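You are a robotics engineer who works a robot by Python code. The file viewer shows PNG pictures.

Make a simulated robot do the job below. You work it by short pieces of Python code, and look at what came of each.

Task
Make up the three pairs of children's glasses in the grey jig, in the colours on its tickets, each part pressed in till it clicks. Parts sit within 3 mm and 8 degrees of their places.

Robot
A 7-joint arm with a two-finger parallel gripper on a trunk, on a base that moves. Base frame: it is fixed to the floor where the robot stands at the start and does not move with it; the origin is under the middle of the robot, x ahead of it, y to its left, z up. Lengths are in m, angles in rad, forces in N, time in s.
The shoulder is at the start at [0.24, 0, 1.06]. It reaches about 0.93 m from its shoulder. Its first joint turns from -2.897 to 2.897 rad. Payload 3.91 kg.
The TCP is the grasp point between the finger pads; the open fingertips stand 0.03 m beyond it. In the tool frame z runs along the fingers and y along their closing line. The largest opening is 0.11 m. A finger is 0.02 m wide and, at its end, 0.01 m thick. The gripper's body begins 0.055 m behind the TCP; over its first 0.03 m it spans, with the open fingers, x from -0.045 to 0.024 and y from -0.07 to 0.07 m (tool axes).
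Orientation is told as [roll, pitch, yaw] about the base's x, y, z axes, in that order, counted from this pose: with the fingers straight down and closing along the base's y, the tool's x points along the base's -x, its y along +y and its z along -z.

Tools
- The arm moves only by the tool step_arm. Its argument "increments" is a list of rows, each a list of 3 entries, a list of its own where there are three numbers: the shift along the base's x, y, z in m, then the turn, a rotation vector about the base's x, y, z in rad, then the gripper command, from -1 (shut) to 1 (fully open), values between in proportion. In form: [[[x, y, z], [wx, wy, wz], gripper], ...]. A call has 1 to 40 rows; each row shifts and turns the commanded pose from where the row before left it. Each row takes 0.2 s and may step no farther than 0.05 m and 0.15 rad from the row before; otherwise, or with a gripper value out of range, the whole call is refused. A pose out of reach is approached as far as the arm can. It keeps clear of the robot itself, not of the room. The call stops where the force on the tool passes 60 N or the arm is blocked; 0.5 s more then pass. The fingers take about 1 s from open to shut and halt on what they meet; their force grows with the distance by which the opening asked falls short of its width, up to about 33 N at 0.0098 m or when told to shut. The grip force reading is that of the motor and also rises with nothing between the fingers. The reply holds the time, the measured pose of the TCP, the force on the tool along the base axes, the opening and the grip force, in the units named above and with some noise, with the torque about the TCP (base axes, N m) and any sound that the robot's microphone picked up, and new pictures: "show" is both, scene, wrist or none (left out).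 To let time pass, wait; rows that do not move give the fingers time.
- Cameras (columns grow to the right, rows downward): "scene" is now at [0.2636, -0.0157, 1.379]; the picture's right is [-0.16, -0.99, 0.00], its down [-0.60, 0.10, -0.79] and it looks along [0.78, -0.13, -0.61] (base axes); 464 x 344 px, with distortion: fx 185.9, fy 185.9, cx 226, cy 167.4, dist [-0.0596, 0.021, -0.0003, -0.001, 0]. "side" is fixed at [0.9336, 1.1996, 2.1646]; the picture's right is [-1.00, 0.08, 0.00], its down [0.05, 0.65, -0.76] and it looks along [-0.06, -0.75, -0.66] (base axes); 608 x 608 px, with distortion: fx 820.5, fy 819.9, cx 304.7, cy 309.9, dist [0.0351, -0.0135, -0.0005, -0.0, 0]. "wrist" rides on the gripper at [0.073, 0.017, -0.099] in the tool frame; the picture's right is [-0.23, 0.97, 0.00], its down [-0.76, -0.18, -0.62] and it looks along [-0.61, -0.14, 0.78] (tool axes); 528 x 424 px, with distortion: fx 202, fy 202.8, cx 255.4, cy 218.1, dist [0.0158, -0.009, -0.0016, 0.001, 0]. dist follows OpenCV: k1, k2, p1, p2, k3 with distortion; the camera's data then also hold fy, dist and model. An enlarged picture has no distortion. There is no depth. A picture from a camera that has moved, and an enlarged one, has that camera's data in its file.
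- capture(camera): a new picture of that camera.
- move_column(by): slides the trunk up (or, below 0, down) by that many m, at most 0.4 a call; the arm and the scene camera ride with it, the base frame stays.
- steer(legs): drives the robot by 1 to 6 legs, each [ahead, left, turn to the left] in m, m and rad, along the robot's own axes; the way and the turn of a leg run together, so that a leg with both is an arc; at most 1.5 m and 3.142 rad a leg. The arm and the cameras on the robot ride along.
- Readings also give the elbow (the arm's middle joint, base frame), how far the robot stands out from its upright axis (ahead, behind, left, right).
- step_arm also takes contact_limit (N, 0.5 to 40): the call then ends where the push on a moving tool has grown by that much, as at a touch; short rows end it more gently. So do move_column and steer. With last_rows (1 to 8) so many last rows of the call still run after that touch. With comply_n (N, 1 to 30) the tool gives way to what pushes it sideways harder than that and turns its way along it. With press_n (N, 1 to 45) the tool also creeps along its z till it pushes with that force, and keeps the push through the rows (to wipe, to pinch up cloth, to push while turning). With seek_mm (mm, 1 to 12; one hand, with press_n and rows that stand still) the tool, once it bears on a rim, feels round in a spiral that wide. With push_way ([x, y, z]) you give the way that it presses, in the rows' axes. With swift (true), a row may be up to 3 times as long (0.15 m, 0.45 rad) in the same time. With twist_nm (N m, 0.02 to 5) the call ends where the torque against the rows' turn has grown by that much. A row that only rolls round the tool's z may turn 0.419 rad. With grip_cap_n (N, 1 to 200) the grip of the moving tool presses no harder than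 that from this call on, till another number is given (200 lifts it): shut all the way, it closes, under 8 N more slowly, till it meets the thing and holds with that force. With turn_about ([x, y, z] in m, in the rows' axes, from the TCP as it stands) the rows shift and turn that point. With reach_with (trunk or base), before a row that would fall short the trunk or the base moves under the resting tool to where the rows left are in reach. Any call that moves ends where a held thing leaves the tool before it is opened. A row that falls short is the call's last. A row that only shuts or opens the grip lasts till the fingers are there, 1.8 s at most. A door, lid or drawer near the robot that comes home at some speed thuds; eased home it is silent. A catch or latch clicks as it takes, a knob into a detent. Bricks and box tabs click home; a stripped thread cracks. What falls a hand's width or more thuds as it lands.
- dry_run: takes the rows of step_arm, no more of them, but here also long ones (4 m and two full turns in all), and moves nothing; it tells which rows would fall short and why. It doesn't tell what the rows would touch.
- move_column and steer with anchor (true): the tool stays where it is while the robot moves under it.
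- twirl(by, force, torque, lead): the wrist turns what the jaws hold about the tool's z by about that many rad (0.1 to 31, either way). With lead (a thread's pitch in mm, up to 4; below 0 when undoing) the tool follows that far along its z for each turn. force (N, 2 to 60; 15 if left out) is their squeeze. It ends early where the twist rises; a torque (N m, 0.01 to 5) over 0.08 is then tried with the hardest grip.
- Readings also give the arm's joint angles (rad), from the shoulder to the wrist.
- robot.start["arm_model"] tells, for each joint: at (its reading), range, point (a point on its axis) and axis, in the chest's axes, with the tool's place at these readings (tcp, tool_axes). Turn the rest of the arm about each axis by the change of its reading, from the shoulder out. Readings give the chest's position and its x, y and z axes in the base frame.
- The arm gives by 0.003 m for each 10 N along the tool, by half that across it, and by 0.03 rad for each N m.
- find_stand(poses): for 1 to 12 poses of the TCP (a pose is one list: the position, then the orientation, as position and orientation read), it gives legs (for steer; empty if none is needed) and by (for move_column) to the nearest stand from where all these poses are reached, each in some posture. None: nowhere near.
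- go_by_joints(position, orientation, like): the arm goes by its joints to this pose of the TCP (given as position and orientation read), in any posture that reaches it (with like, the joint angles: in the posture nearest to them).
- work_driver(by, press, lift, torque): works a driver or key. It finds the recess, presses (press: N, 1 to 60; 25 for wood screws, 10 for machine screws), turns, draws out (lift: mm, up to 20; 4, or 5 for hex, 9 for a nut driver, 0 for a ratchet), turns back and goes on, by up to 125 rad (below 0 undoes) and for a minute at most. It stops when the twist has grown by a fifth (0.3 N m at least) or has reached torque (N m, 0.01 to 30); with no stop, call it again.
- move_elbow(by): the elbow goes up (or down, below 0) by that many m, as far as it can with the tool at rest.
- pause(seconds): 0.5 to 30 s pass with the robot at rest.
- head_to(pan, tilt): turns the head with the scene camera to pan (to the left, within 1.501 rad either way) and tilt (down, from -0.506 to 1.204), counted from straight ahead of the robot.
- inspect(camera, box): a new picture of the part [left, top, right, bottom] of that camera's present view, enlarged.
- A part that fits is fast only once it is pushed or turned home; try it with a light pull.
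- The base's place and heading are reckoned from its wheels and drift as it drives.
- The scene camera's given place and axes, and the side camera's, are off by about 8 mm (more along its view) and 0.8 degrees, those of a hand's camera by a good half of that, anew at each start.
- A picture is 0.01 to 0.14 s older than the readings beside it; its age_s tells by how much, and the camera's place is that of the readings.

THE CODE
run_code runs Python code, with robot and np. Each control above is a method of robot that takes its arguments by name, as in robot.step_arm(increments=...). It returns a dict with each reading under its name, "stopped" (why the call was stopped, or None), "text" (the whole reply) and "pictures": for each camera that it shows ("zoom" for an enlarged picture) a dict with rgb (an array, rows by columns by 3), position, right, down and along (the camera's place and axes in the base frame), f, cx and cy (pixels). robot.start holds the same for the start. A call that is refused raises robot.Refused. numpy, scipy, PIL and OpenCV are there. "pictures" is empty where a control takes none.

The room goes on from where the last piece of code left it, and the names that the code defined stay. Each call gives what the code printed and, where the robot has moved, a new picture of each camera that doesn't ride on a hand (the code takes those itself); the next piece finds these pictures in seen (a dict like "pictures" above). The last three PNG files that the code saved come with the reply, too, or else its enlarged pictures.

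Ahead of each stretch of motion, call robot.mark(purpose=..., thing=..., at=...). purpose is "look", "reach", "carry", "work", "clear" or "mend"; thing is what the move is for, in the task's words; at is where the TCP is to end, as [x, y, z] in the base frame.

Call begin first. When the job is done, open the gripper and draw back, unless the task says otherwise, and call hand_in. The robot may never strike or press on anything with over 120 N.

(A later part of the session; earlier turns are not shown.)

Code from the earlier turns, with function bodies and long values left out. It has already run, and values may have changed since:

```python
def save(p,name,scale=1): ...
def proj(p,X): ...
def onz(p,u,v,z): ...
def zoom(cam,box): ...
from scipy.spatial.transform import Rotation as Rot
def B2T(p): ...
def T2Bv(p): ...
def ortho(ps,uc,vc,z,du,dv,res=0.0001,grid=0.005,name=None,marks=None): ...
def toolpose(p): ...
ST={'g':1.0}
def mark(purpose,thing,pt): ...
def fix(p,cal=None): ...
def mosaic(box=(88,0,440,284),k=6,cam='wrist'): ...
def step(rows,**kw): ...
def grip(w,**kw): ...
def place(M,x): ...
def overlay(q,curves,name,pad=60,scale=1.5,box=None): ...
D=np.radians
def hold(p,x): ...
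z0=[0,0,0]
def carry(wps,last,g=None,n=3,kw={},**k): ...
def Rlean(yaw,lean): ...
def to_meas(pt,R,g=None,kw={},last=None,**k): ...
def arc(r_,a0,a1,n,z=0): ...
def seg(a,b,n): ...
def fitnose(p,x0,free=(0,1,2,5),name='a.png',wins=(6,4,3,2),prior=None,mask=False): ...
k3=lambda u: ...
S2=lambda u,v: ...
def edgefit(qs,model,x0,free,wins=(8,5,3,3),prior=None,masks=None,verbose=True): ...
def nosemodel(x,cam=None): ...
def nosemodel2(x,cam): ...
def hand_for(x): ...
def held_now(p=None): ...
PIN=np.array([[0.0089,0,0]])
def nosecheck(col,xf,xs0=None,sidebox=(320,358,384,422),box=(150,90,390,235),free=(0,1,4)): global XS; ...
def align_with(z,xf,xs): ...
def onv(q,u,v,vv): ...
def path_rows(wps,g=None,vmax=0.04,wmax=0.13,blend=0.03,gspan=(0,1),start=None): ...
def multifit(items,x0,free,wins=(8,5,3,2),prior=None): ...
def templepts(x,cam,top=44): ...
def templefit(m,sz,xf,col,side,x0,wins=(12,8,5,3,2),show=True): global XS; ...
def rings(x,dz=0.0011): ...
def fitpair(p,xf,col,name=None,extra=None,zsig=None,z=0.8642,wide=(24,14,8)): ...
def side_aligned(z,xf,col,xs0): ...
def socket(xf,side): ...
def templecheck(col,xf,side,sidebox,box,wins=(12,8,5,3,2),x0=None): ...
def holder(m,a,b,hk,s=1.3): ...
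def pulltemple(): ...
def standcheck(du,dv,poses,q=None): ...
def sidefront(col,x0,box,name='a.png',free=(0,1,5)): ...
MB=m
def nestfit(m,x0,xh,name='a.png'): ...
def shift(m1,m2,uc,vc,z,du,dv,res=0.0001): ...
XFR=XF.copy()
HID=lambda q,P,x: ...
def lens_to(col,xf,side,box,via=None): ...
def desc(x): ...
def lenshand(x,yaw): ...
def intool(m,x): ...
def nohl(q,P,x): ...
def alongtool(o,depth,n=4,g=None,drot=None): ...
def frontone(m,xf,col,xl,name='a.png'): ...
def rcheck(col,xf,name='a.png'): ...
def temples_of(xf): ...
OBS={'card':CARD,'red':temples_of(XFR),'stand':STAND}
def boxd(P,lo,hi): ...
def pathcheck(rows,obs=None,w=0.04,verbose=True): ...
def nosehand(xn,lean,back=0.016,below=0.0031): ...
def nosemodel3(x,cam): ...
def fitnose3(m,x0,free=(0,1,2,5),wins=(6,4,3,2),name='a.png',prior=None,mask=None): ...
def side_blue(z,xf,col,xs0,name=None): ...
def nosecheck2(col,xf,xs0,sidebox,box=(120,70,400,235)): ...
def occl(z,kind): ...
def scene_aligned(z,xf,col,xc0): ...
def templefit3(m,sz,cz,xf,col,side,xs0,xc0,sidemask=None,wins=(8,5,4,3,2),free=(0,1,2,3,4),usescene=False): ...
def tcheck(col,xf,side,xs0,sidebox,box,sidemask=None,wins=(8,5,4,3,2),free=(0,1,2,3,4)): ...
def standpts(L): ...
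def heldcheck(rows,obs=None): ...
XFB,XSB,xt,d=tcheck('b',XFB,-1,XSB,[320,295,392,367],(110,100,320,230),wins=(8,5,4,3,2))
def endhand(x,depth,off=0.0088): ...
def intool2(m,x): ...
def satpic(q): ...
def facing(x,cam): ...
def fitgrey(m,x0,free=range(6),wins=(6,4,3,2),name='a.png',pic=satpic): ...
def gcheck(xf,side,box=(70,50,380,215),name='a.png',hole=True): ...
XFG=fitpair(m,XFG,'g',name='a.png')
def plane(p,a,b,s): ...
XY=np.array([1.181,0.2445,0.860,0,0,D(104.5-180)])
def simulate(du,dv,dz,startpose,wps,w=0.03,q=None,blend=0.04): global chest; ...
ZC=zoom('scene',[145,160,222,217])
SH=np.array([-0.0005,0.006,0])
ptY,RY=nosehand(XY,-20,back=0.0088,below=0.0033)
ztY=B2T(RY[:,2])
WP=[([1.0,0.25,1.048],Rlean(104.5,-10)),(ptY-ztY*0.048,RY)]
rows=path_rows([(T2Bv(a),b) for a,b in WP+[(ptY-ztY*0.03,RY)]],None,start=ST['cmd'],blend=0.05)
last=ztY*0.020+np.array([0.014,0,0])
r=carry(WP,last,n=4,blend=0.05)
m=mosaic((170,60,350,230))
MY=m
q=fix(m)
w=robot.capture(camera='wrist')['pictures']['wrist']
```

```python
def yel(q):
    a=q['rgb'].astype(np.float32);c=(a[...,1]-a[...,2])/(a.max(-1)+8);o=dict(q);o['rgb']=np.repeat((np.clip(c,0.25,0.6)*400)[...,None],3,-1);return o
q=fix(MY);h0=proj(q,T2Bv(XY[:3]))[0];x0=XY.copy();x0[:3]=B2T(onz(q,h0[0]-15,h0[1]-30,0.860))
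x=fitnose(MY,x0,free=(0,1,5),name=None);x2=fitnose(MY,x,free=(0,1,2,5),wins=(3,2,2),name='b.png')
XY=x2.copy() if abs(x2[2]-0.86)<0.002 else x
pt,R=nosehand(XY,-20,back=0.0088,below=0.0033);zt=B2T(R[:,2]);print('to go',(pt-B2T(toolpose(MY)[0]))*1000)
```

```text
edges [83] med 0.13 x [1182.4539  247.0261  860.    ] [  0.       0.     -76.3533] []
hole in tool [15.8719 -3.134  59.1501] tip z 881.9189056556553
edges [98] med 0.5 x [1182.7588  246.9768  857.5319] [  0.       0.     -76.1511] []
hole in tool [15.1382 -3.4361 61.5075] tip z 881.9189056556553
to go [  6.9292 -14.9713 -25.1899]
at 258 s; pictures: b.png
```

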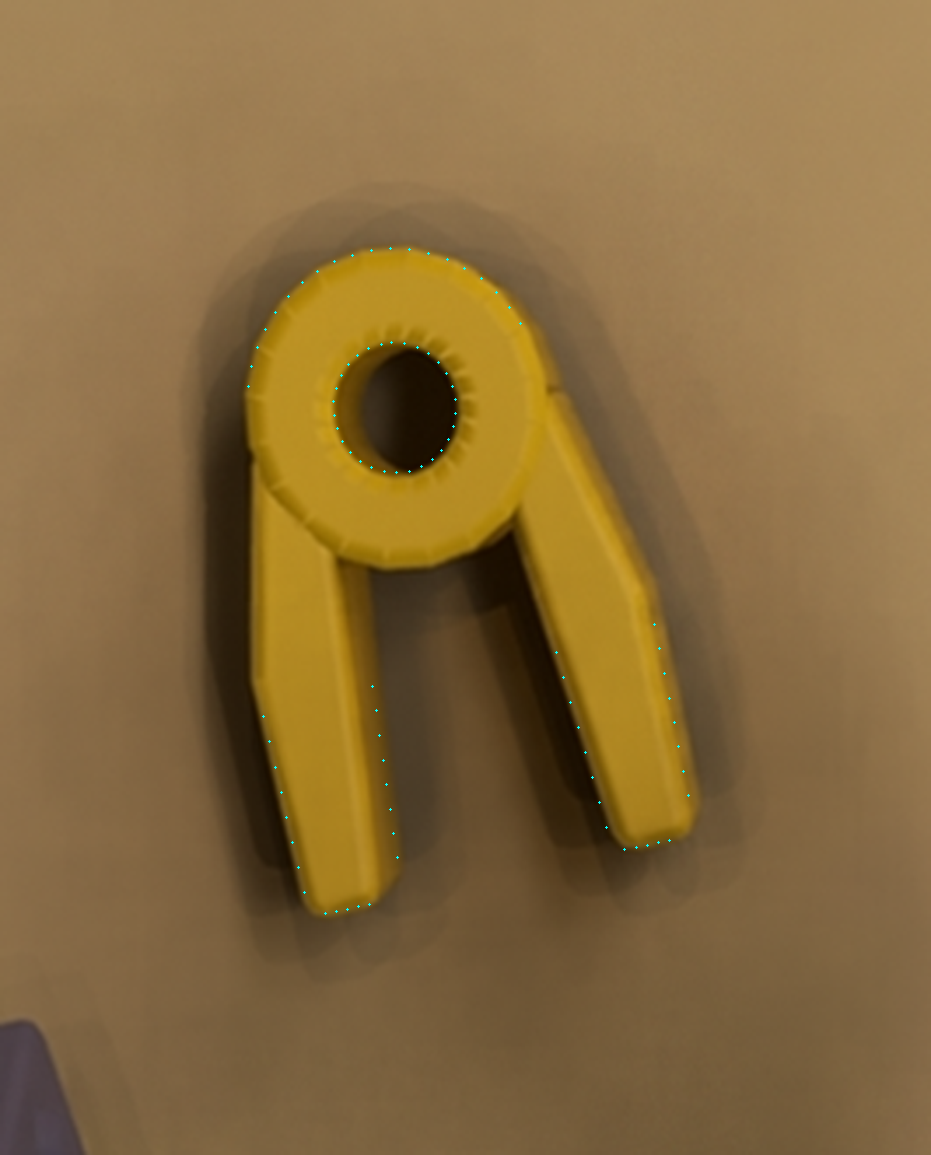

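```python
XY=x.copy();XY[5]=x2[5];pt,R=nosehand(XY,-20,back=0.0088,below=0.0033);zt=B2T(R[:,2])
r=to_meas(pt-zt*0.007,R,last=zt*0.008);print('elbow',B2T(np.array(r['elbow'])))
m=mosaic((170,70,350,230));m['w']=r['grip_width'];MY2=m
x=fitnose(m,XY,free=(0,1),wins=(16,8,4),name=None);x2=fitnose(m,x,free=(0,1,2,5),wins=(3,2,2))
def nosesil(x,cam):
    c=Rot.from_euler('xyz',x[3:6]).as_matrix().T@(cam-x[:3]);parts=[]
    P,T=arc(0.00538,-75,75,30,0);P[:,2]=np.where(((c-P)[:,:2]*P[:,:2]).sum(1)>0,-0.0077,-0.0003);parts.append((P,T))
    for s in(1,-1):
        zb=-7.6 if c[0]<-0.017 else -0.3;zo=-7.6 if c[1]*s>0.0072 else -0.3
        parts+=[seg([-16.95,5.1*s,zb],[-16.95,6.4*s,zb],8),seg([-9.8,7.2*s,zo],[-15.8,7.2*s,zo],10)]
    P=np.vstack([p for p,_ in parts]);T=np.vstack([t for _,t in parts]);R=Rot.from_euler('xyz',x[3:6]).as_matrix();return P@R.T+x[:3],T@R.T
q=fix(m);x3=multifit([(yel(q),lambda x:nosesil(x,B2T(q['position'])),None)],x2,[0,1,2,5],wins=(4,3,2));overlay(q,[nosesil(x3,B2T(q['position']))[0]],'b.png',scale=3.5,pad=40)
save(zoom('scene',[145,160,222,217]),'c.png',2)
```

```text
TCP(tab) [1176.2194  269.1586  891.3971] rpy [ -0.2191  19.7837 103.9086] F [0.4, 0.4, 0.0] M [0.0, 0.01, 0.03] w 0.0297 ff 0.1 t 259.7 STOP: None
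  >> joints allow a turn about the tool's z of: [1.571, -4.363]
   meas-cmd [-3.4013  3.5963 -1.193 ] [0.0022 0.2416 0.0158]
elbow [0.7973 0.3092 1.1037]
edges [97] med 0.4 x [1181.7648  247.9235  860.    ] [  0.       0.     -76.1511] []
hole in tool [10.0232 -0.1372 36.9727] tip z 863.1680344023575
edges [79] med 0.2 x [1181.8123  247.9676  859.6513] [  0.       0.     -75.5277] []
hole in tool [ 9.8756 -0.1927 37.2903] tip z 863.1680344023575
edges [65] med 0.23 x [1182.1633  248.0784  857.1101] [  0.       0.     -75.6894] []
at 260 s; pictures: scene, side, a.png, b.png, c.png
```

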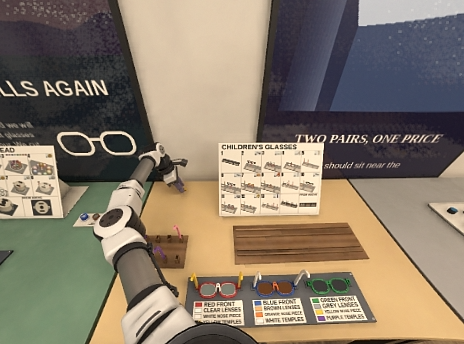

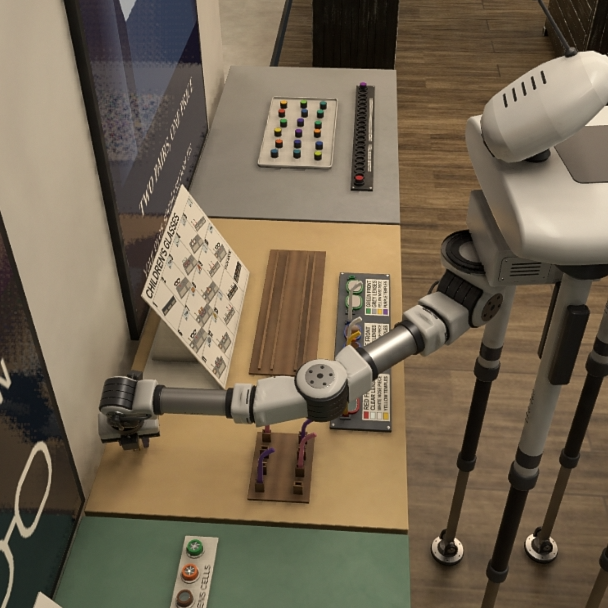

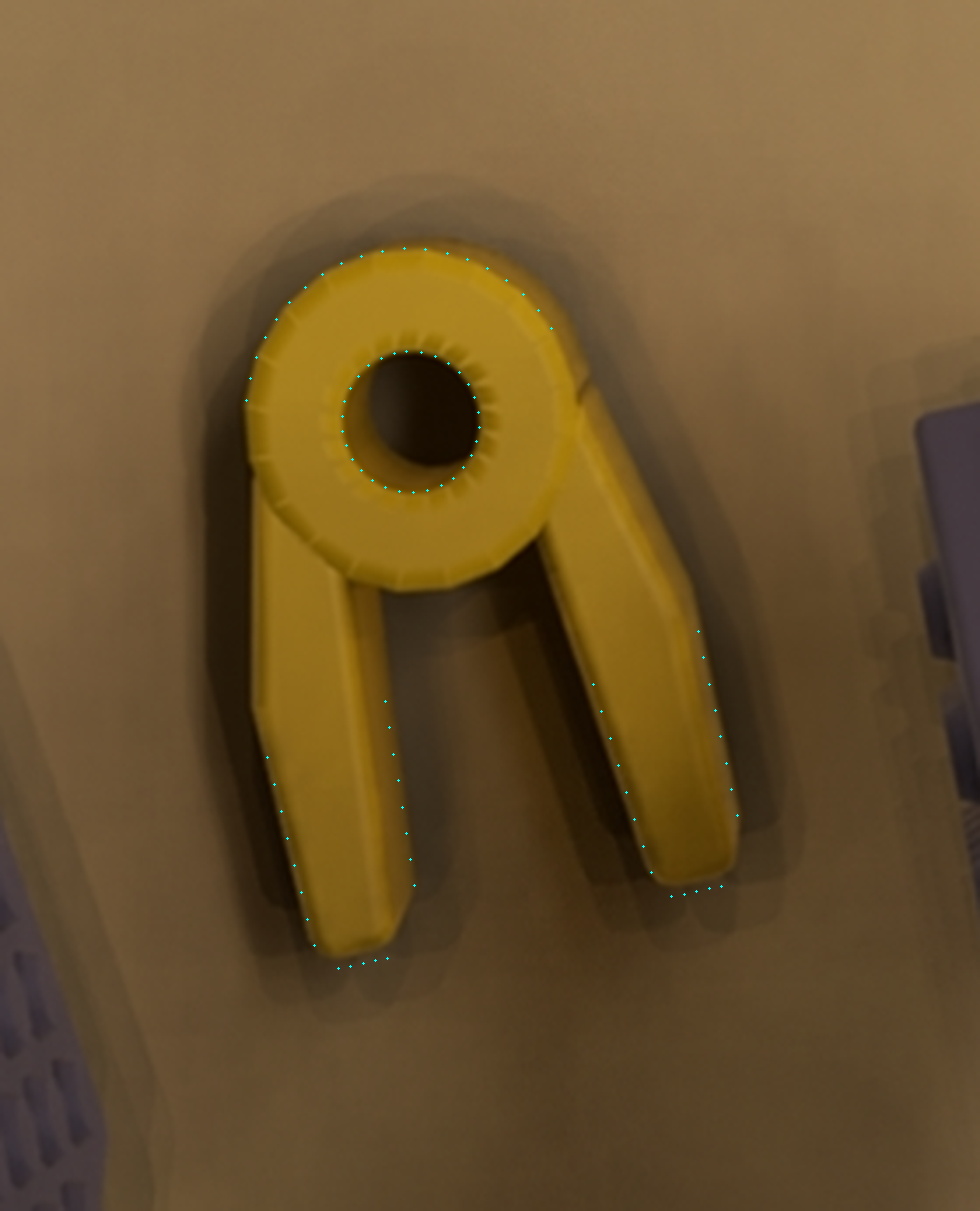

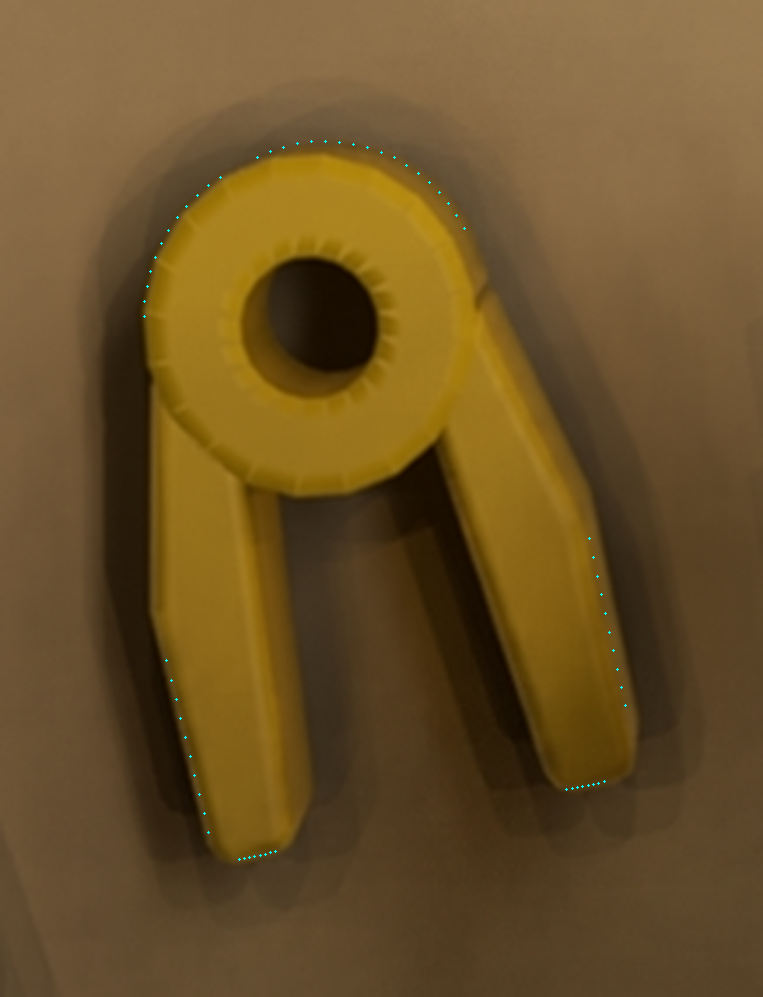

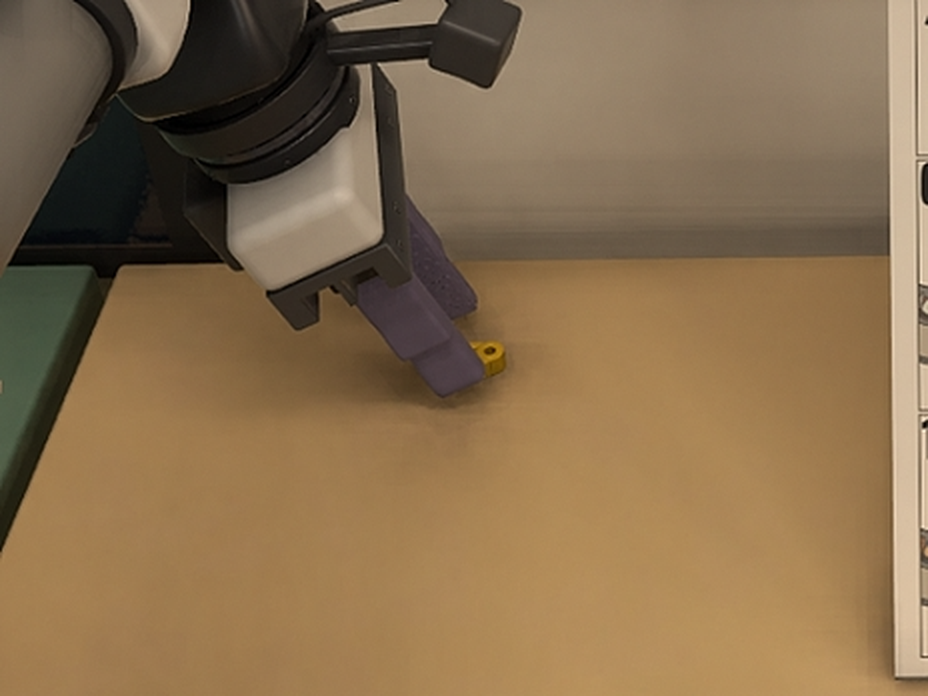

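```python
ZN=zoom('scene',[145,160,222,217]);t,R=toolpose(m);w_=m['w']/2+0.0008
def fingerlines(t,R,w_):
    L=[]
    for y in(-w_,w_+0.0095):
        L+=[np.array([[0.010,y,z] for z in np.linspace(0.012,0.03,10)]),np.array([[x_,y,0.03] for x_ in np.linspace(-0.01,0.01,10)]),np.array([[-0.010,y,z] for z in np.linspace(0.015,0.03,6)])]
    return B2T(t+np.vstack(L)@R.T)
F=fingerlines(t,R,w_);hp=proj(ZN,T2Bv(x2[:3]))[0];print(hp,ZN['f']/np.linalg.norm(ZN['position']-T2Bv(x2[:3])))
Z2=dict(ZN);Z2['cx']+=244.6-hp[0];Z2['cy']+=175.2-hp[1]
overlay(Z2,[F,place(arc(0.00538,0,350,20)[0],x2),place(arc(0.00222,0,350,8)[0],x2)],'a.png',scale=12,pad=14)
print(proj(Z2,T2Bv(x2[:3]+[0,0,0.001]))-proj(Z2,T2Bv(x2[:3])))
```

```text
[245.2765 177.0351] 1230.2464494849673
[[-0.1698 -0.9143]]
at 260 s; pictures: a.png
```

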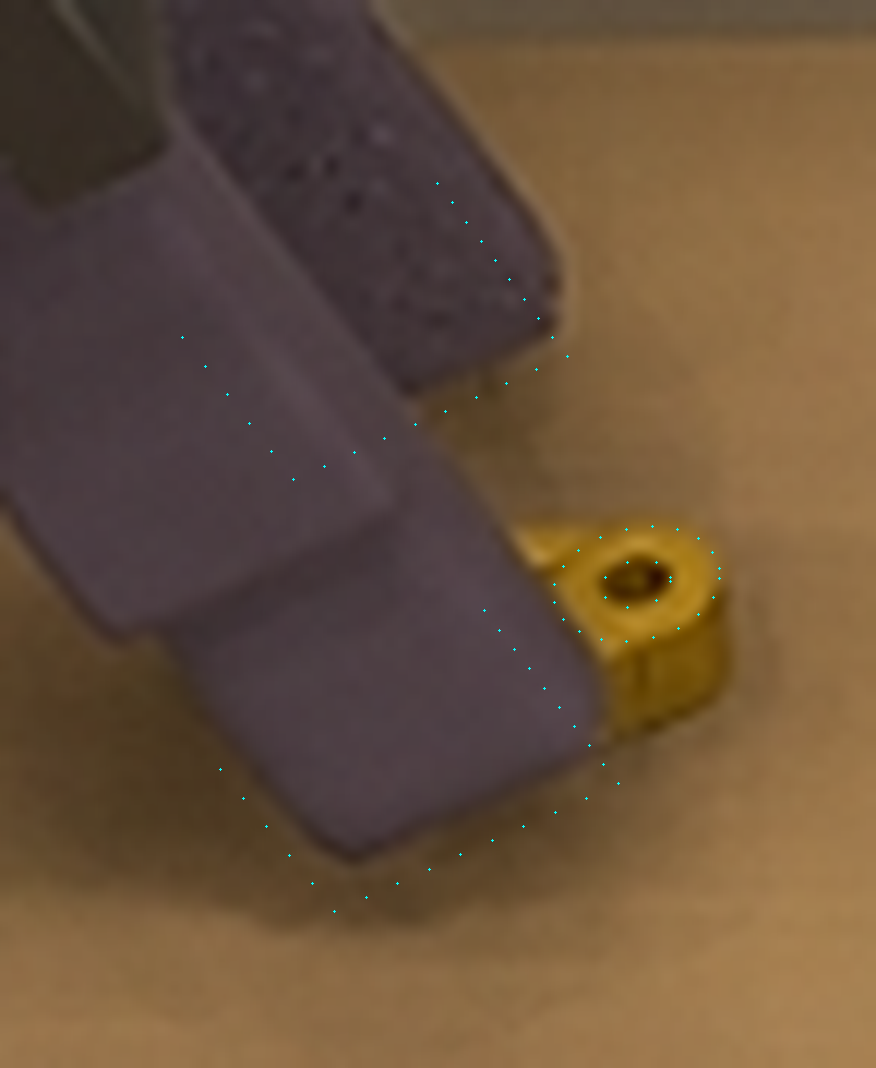

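```python
XY=x2.copy();XY[2]=0.858;XY[:2]+=[0.00022,0.00007];pt,R=nosehand(XY,-20,back=0.0088,below=0.0032);dd=pt-B2T(toolpose(m)[0]);print(dd*1000)
r=step([[T2Bv(dd/4).tolist(),z0,ST['g']]]*4,contact_limit=3);print('elbow',B2T(np.array(r['elbow'])))
m=mosaic((170,70,350,230));m['w']=r['grip_width'];MY3=m
x=fitnose(m,XY,free=(0,1),wins=(16,8,4),name=None);x2=fitnose(m,x,free=(0,1,2,5),wins=(4,3,2),name='b.png')
ZN=zoom('scene',[145,160,222,217]);t,R=toolpose(m);F=fingerlines(t,R,m['w']/2+0.0008);hp=proj(ZN,T2Bv(x[:3]))[0]
Z2=dict(ZN);Z2['cx']+=244.4-hp[0];Z2['cy']+=174.7-hp[1]
overlay(Z2,[F,place(arc(0.00538,0,350,20)[0],x),place(arc(0.00222,0,350,8)[0],x)],'a.png',scale=11,pad=14)
```

```text
[ 1.0495 -2.6652 -8.4064]
TCP(tab) [1178.3213  266.3676  882.9239] rpy [ -0.2248  19.906  103.8416] F [-0.5, -0.2, 0.5] M [0.0, -0.01, 0.02] w 0.0297 ff 0.0 t 260.9 STOP: None
  >> joints allow a turn about the tool's z of: [1.571, -4.363]
   meas-cmd [-2.3488  3.4705 -1.2598] [-0.1151  0.207  -0.0495]
elbow [0.8002 0.3051 1.0981]
edges [102] med 0.55 x [1182.2737  248.0842  858.    ] [  0.       0.     -75.5277] []
hole in tool [ 9.0948  0.6534 29.7987] tip z 854.7165406387778
edges [93] med 0.3 x [1182.3815  248.2116  856.7996] [  0.       0.     -76.2264] []
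hole in tool [ 8.594   0.5226 30.8946] tip z 854.7165406387778
at 261 s; pictures: scene, side, b.png, a.png
```

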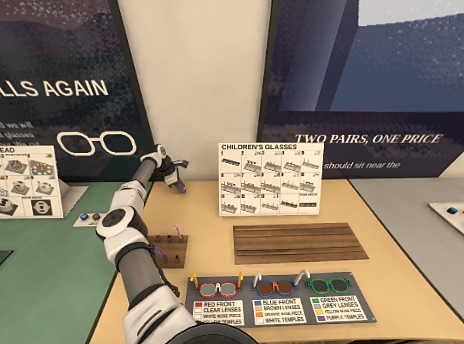

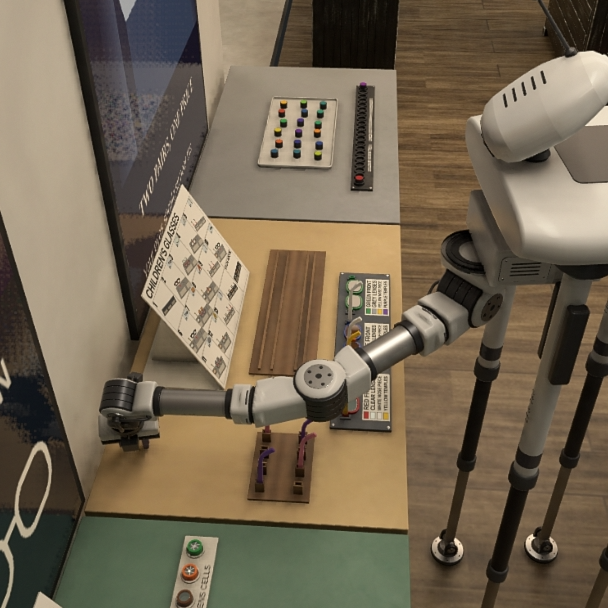

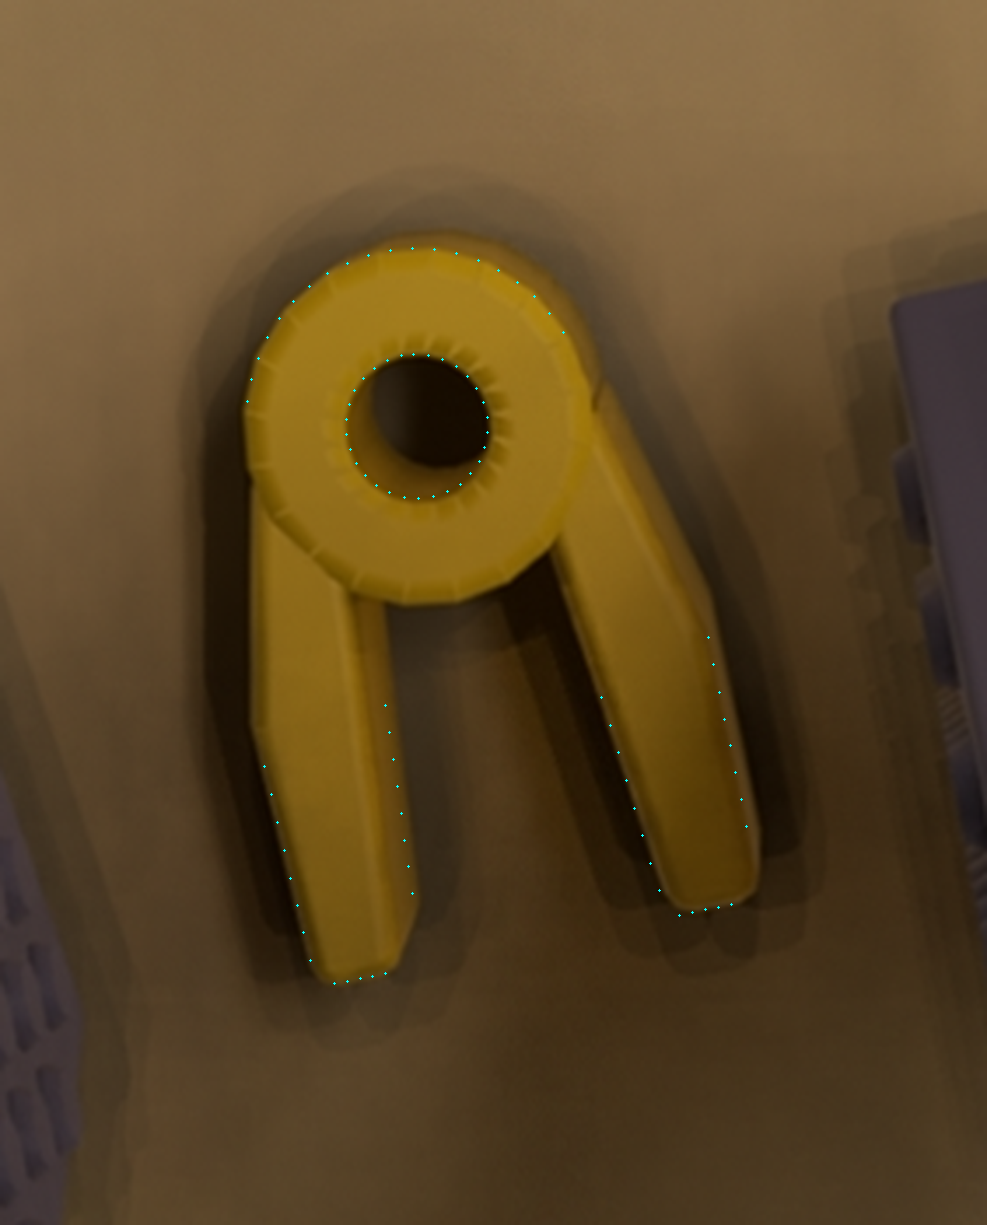

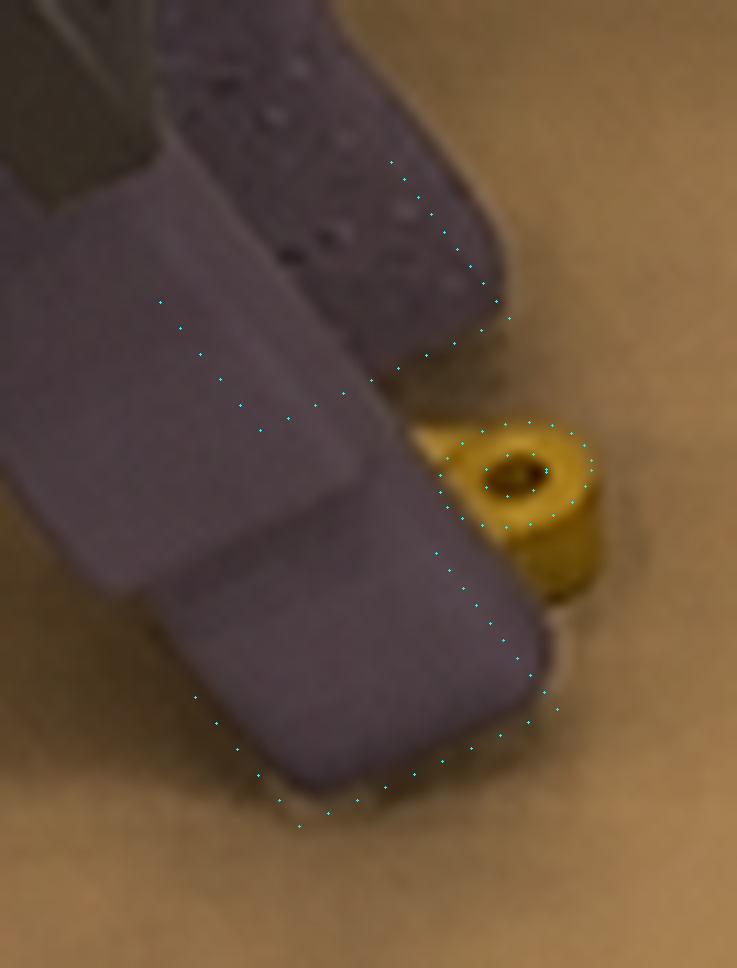

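```python
r=grip(0,grip_cap_n=33)
m=mosaic((170,70,350,230));m['w']=r['grip_width'];MY4=m
XY=x.copy();XY[2]=0.8578
MKY=np.r_[np.ones(50,bool),np.zeros(5,bool),np.ones(5,bool),np.zeros(8,bool),np.ones(8,bool),np.zeros(5,bool),np.ones(5,bool),np.zeros(8,bool),np.ones(8,bool)]
def fitny(m,x0,free=(0,1,5),wins=(14,8,4,3,2),name='a.png'):
    q=fix(m);cam=B2T(q['position']);x=edgefit([q],lambda x:nosemodel(x,cam),x0,list(free),wins=wins,masks=lambda qq,P,x:MKY)
    if name: overlay(q,[nosemodel(x,cam)[0]],name,scale=3,pad=70)
    t,R=q['tool'];print('hole in tool',R.T@(T2Bv(x[:3])-t)*1000);return x
XY=fitny(m,XY);hold(m,XY)
pin=place(PIN,XFG)[0];pt,Rn=hand_for(np.r_[pin[:2],0.8642+0.0185,0,0,XFG[5]])
p0=B2T(ST['cmd'][0]);R=ST['cmd'][1];zt=B2T(R[:,2])
WP=[(p0-zt*0.035+[-0.008,0,0],R),([1.0,0.255,1.05],Rlean(110,-14)),([0.89,0.05,1.045],Rlean(145,-14)),([0.85,-0.25,0.965],Rn),(pt+[0.008,0,0.022],Rn),(pt+[0,0,0.008],Rn)]
rows=path_rows([(T2Bv(a),b) for a,b in WP],None,start=ST['cmd'],blend=0.05);pathcheck(rows,w=0.015);print(pt,robot.dry_run(increments=rows)['text'])
```

```text
TCP(tab) [1178.1989  266.4602  882.9259] rpy [ -0.2244  19.9026 103.8516] F [-1.0, -1.1, -0.1] M [-0.02, 0.01, -0.01] w 0.0139 ff 33.3 t 261.7 STOP: None
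  >> mean force: [-0.23, -0.11, -0.08]
  >> joints allow a turn about the tool's z of: [1.571, -4.363]
   meas-cmd [-2.4712  3.5631 -1.2579] [-0.1119  0.2082 -0.0397]
edges [71] med 0.26 x [1182.8515  248.0603  857.8   ] [  0.       0.     -76.0592] []
hole in tool [ 9.2917  0.0057 30.0861]
card {}
red {}
stand {'fore': (0.055, 0), 'elb': (0.038, 0), 'upper': (0.044, 0)}
blue {'body': (0.036, 22), 'wrist': (0.058, 24)}
wall {'fing': (0.052, 0), 'body': (0.011, 0), 'cam': (0.057, 0), 'wrist': (0.032, 0), 'fore': (0.038, 0)}
rows 25 ik err 0.0 q end [  13.  100.  103.  130.  105.   88. -135.]
[ 0.7417 -0.2586  0.9078] every row is in reach
at 262 s; pictures: scene, side, a.png
```

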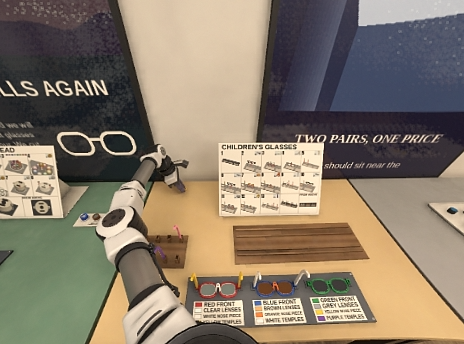

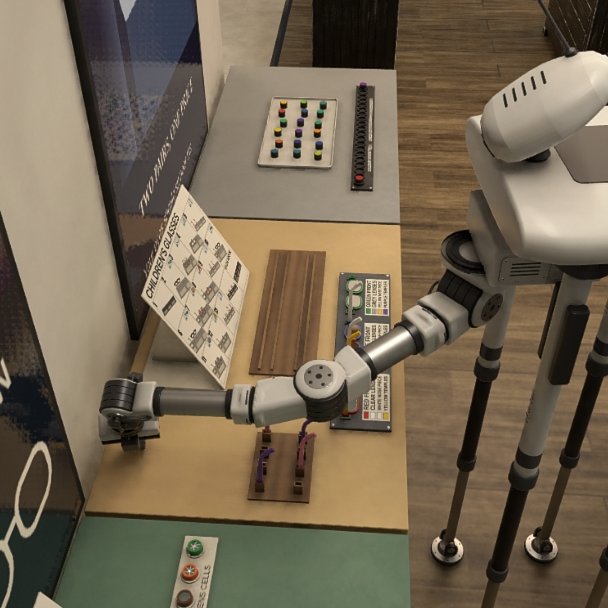

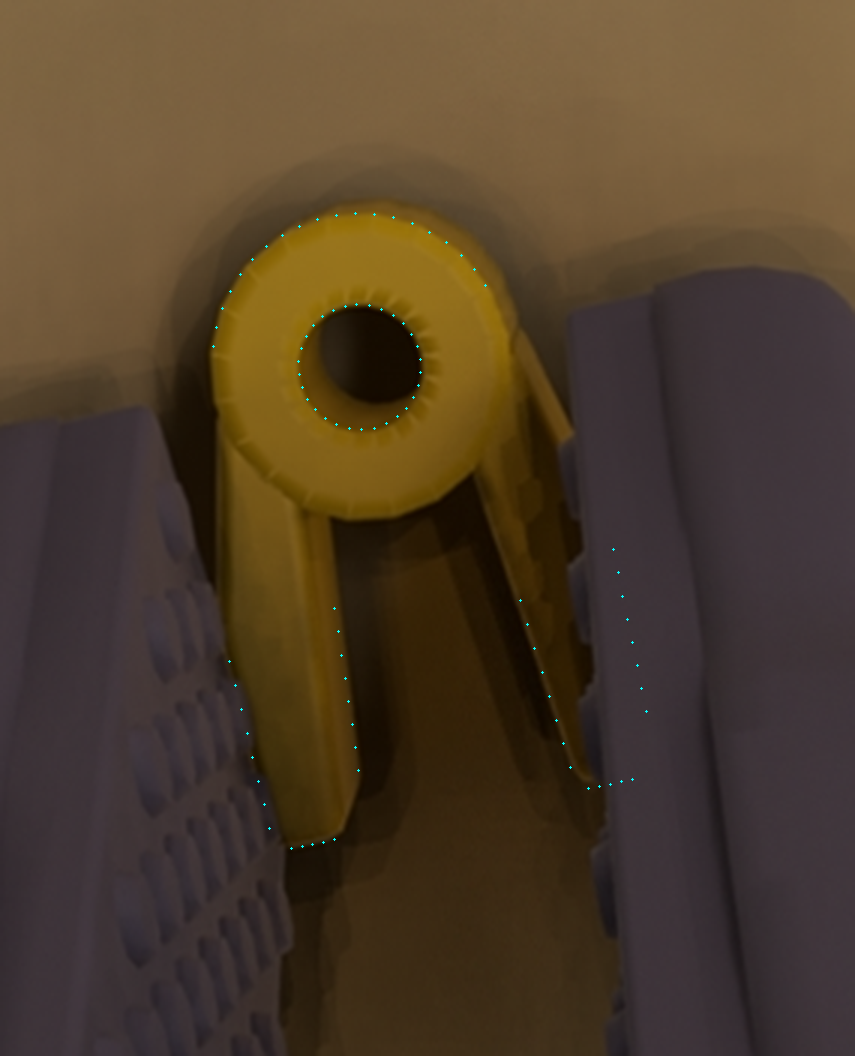

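```python
mark('carry','yellow nose piece',pt-[0,0,0.0095])
r=carry(WP,[0,0,-0.008],blend=0.05);print('elbow',B2T(np.array(r['elbow'])))
m=mosaic((120,80,400,235));m['w']=r['grip_width'];NG1=m;save(m,'a.png',0.8)
NS2=zoom('side',[322,262,386,326]);save(NS2,'c.png',1.6)
NC2=zoom('scene',[290,258,367,315]);save(NC2,'b.png',2)
```

```text
TCP(tab) [ 740.5521 -254.2962  906.5564] rpy [  -0.1408   19.9776 -179.7833] F [-0.2, -0.7, 0.2] M [0.02, -0.04, -0.02] w 0.0139 ff 32.7 t 267.6 STOP: None
  >> joints allow a turn about the tool's z of: [5.411, -0.873]
   meas-cmd [-1.1548  4.2952 -1.2695] [-0.0781 -0.0754 -0.2976]
elbow [0.8796 0.0168 1.2139]
at 268 s; pictures: scene, side, a.png, c.png, b.png
```

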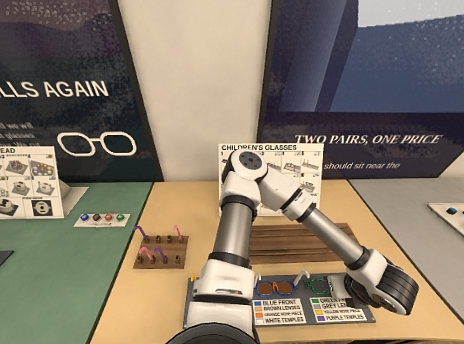

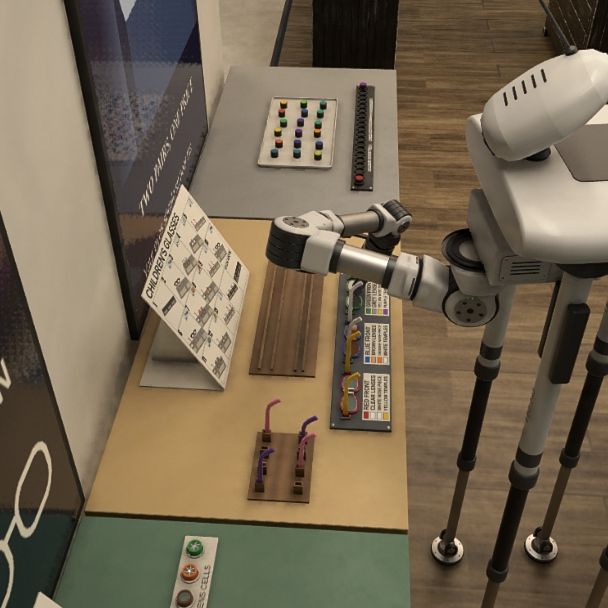

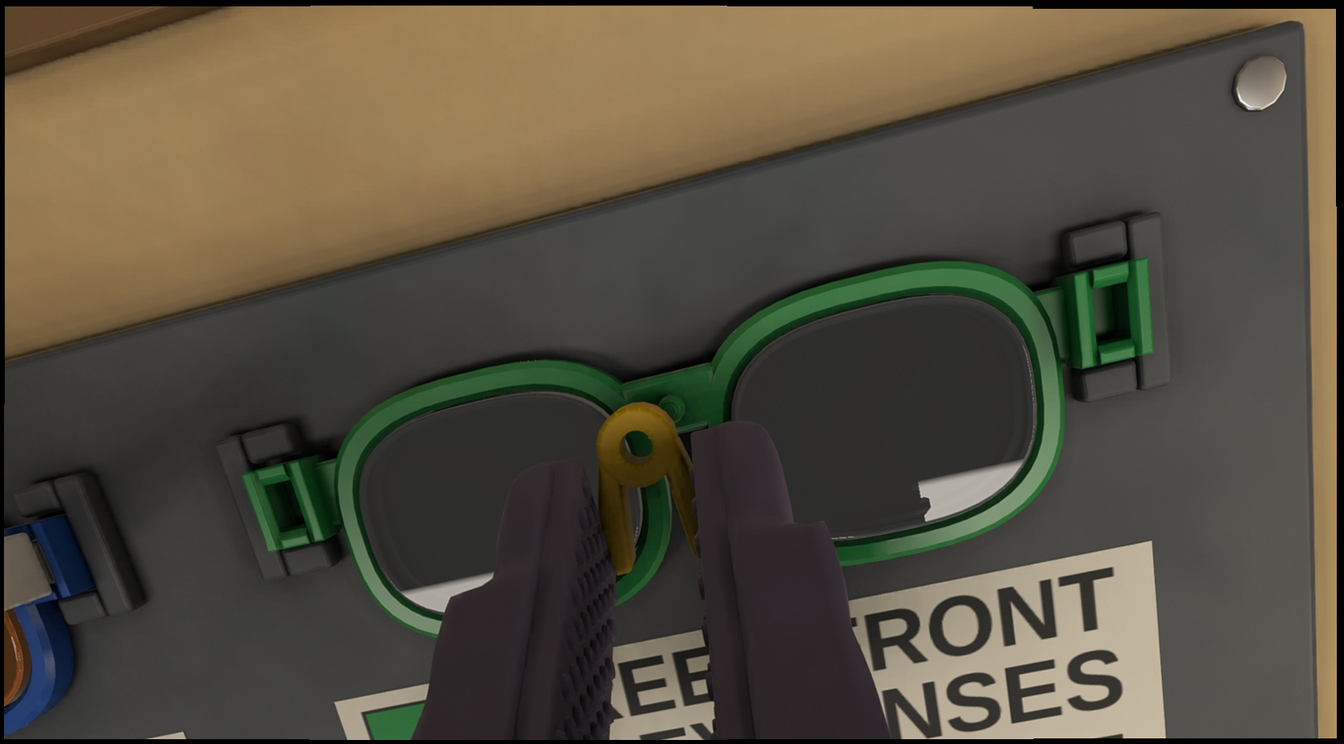

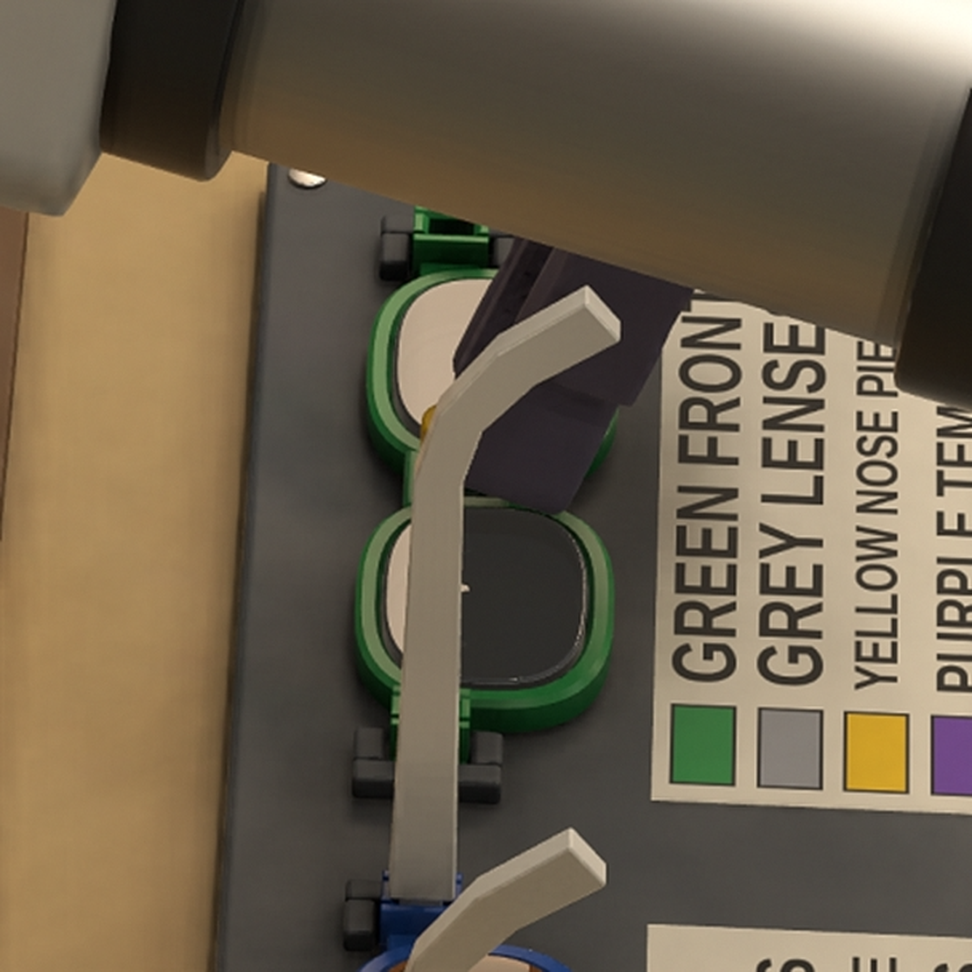

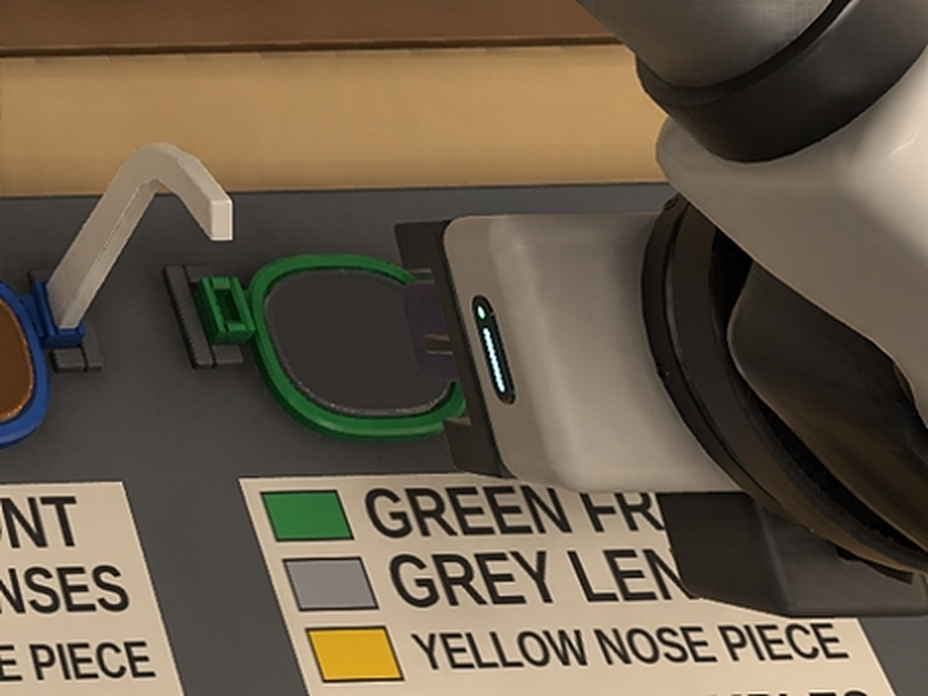

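```python
def nosecheck3(xf,m=None,box=(120,80,400,235)):
    if m is None: m=mosaic(box);m['w']=ST['r']['grip_width']
    xh=held_now(m);ex=place(np.array([[a,b,z] for a in(0.0058,-0.017) for b in(-0.0075,0.0075) for z in(0,-0.008)]),xh)
    xf=fitpair(m,xf,'g',extra=ex,wide=(36,20,10));q=fix(m)
    x=fitny(m,xh,free=(0,1),wins=(4,3,2),name=None)
    overlay(q,[nosemodel(x,B2T(q['position']))[0],place(arc(0.0019,0,340,18)[0]+PIN,xf),place(arc(0.0011,0,330,12,0.0054)[0]+PIN,xf)],'a.png',scale=4,pad=50)
    d=place(PIN,xf)[0]-place(np.array([[0,0,-0.008]]),x)[0];print('pin-hole bottom',d*1000,np.degrees(x[3:6]),'front yaw',np.degrees(xf[5]));return xf,x,d
XFG,xh,d=nosecheck3(XFG,NG1)
```

```text
edges [98] med 1.41 x [ 753.7982 -259.1946  864.2   ] [0.     0.     0.5749] []
edges [89] med 1.04 x [ 753.8437 -259.3414  864.2   ] [0.     0.     0.6049] []
edges [99, 68] med 0.5 x [ 753.7652 -259.0619  864.9684] [0.     0.     0.7124] []
edges [66] med 0.29 x [ 759.6153 -254.1723  881.4552] [-0.0787 -0.0748  0.2774] []
hole in tool [ 9.3405  0.0222 30.1038]
pin-hole bottom [ 3.0387 -4.768  -8.4868] [-0.0787 -0.0748  0.2774] front yaw 0.7123505648193338
at 268 s; pictures: a.png
```

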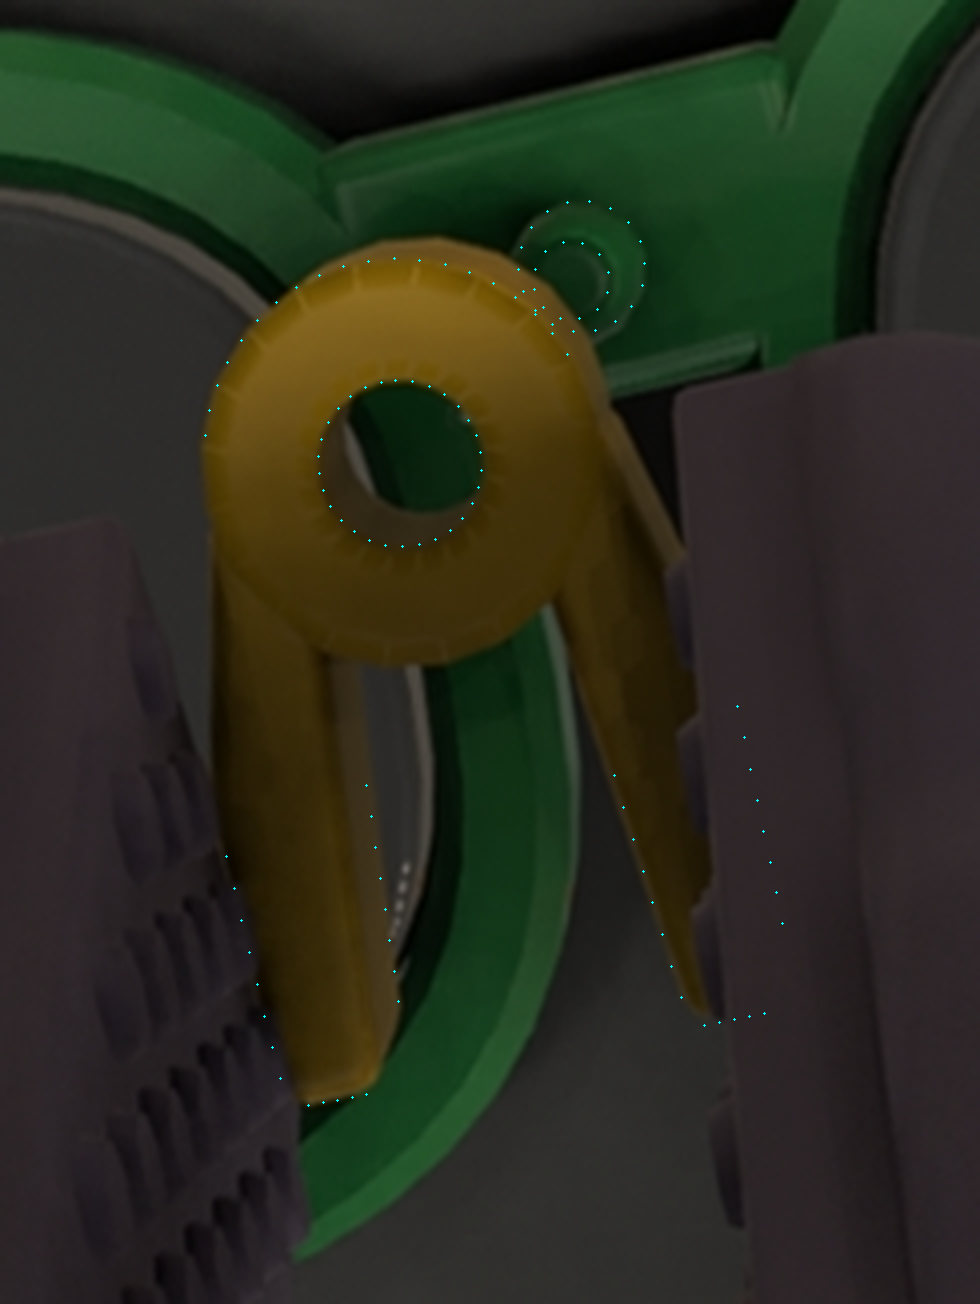

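```python
g=ST['g'];r=step([[T2Bv([d[0]*0.6,d[1]*0.6,-0.0004]).tolist(),[0,0,float(D(0.3))],g],[T2Bv([d[0]*0.4,d[1]*0.4,-0.0005]).tolist(),z0,g],[[0,0,-0.0006],z0,g]])
XFG,xh,d=nosecheck3(XFG)
```

```text
TCP(tab) [ 742.5061 -258.7526  905.1682] rpy [  -0.1221   19.9493 -179.1291] F [0.2, -0.2, 0.4] M [0.04, 0.02, 0.0] w 0.0139 ff 33.2 t 268.5 STOP: None
  >> joints allow a turn about the tool's z of: [5.411, -0.873]
   meas-cmd [-2.2396  4.6068 -1.1576] [-0.0955 -0.0481  0.0503]
edges [93] med 1.28 x [ 752.7222 -258.6055  864.2   ] [0.     0.     0.7124] []
edges [94] med 0.84 x [ 752.7469 -258.6874  864.2   ] [0.     0.     0.7979] []
edges [93, 65] med 0.53 x [ 752.7047 -258.5472  864.7996] [0.     0.     0.8599] []
edges [68] med 0.38 x [ 761.5437 -258.393   880.0577] [-0.0962 -0.0465  0.9253] []
hole in tool [ 9.3309 -0.006  30.1004]
pin-hole bottom [ 0.0533 -0.0072 -7.2581] [-0.0962 -0.0465  0.9253] front yaw 0.8599248030547716
at 269 s; pictures: scene, side, a.png
```

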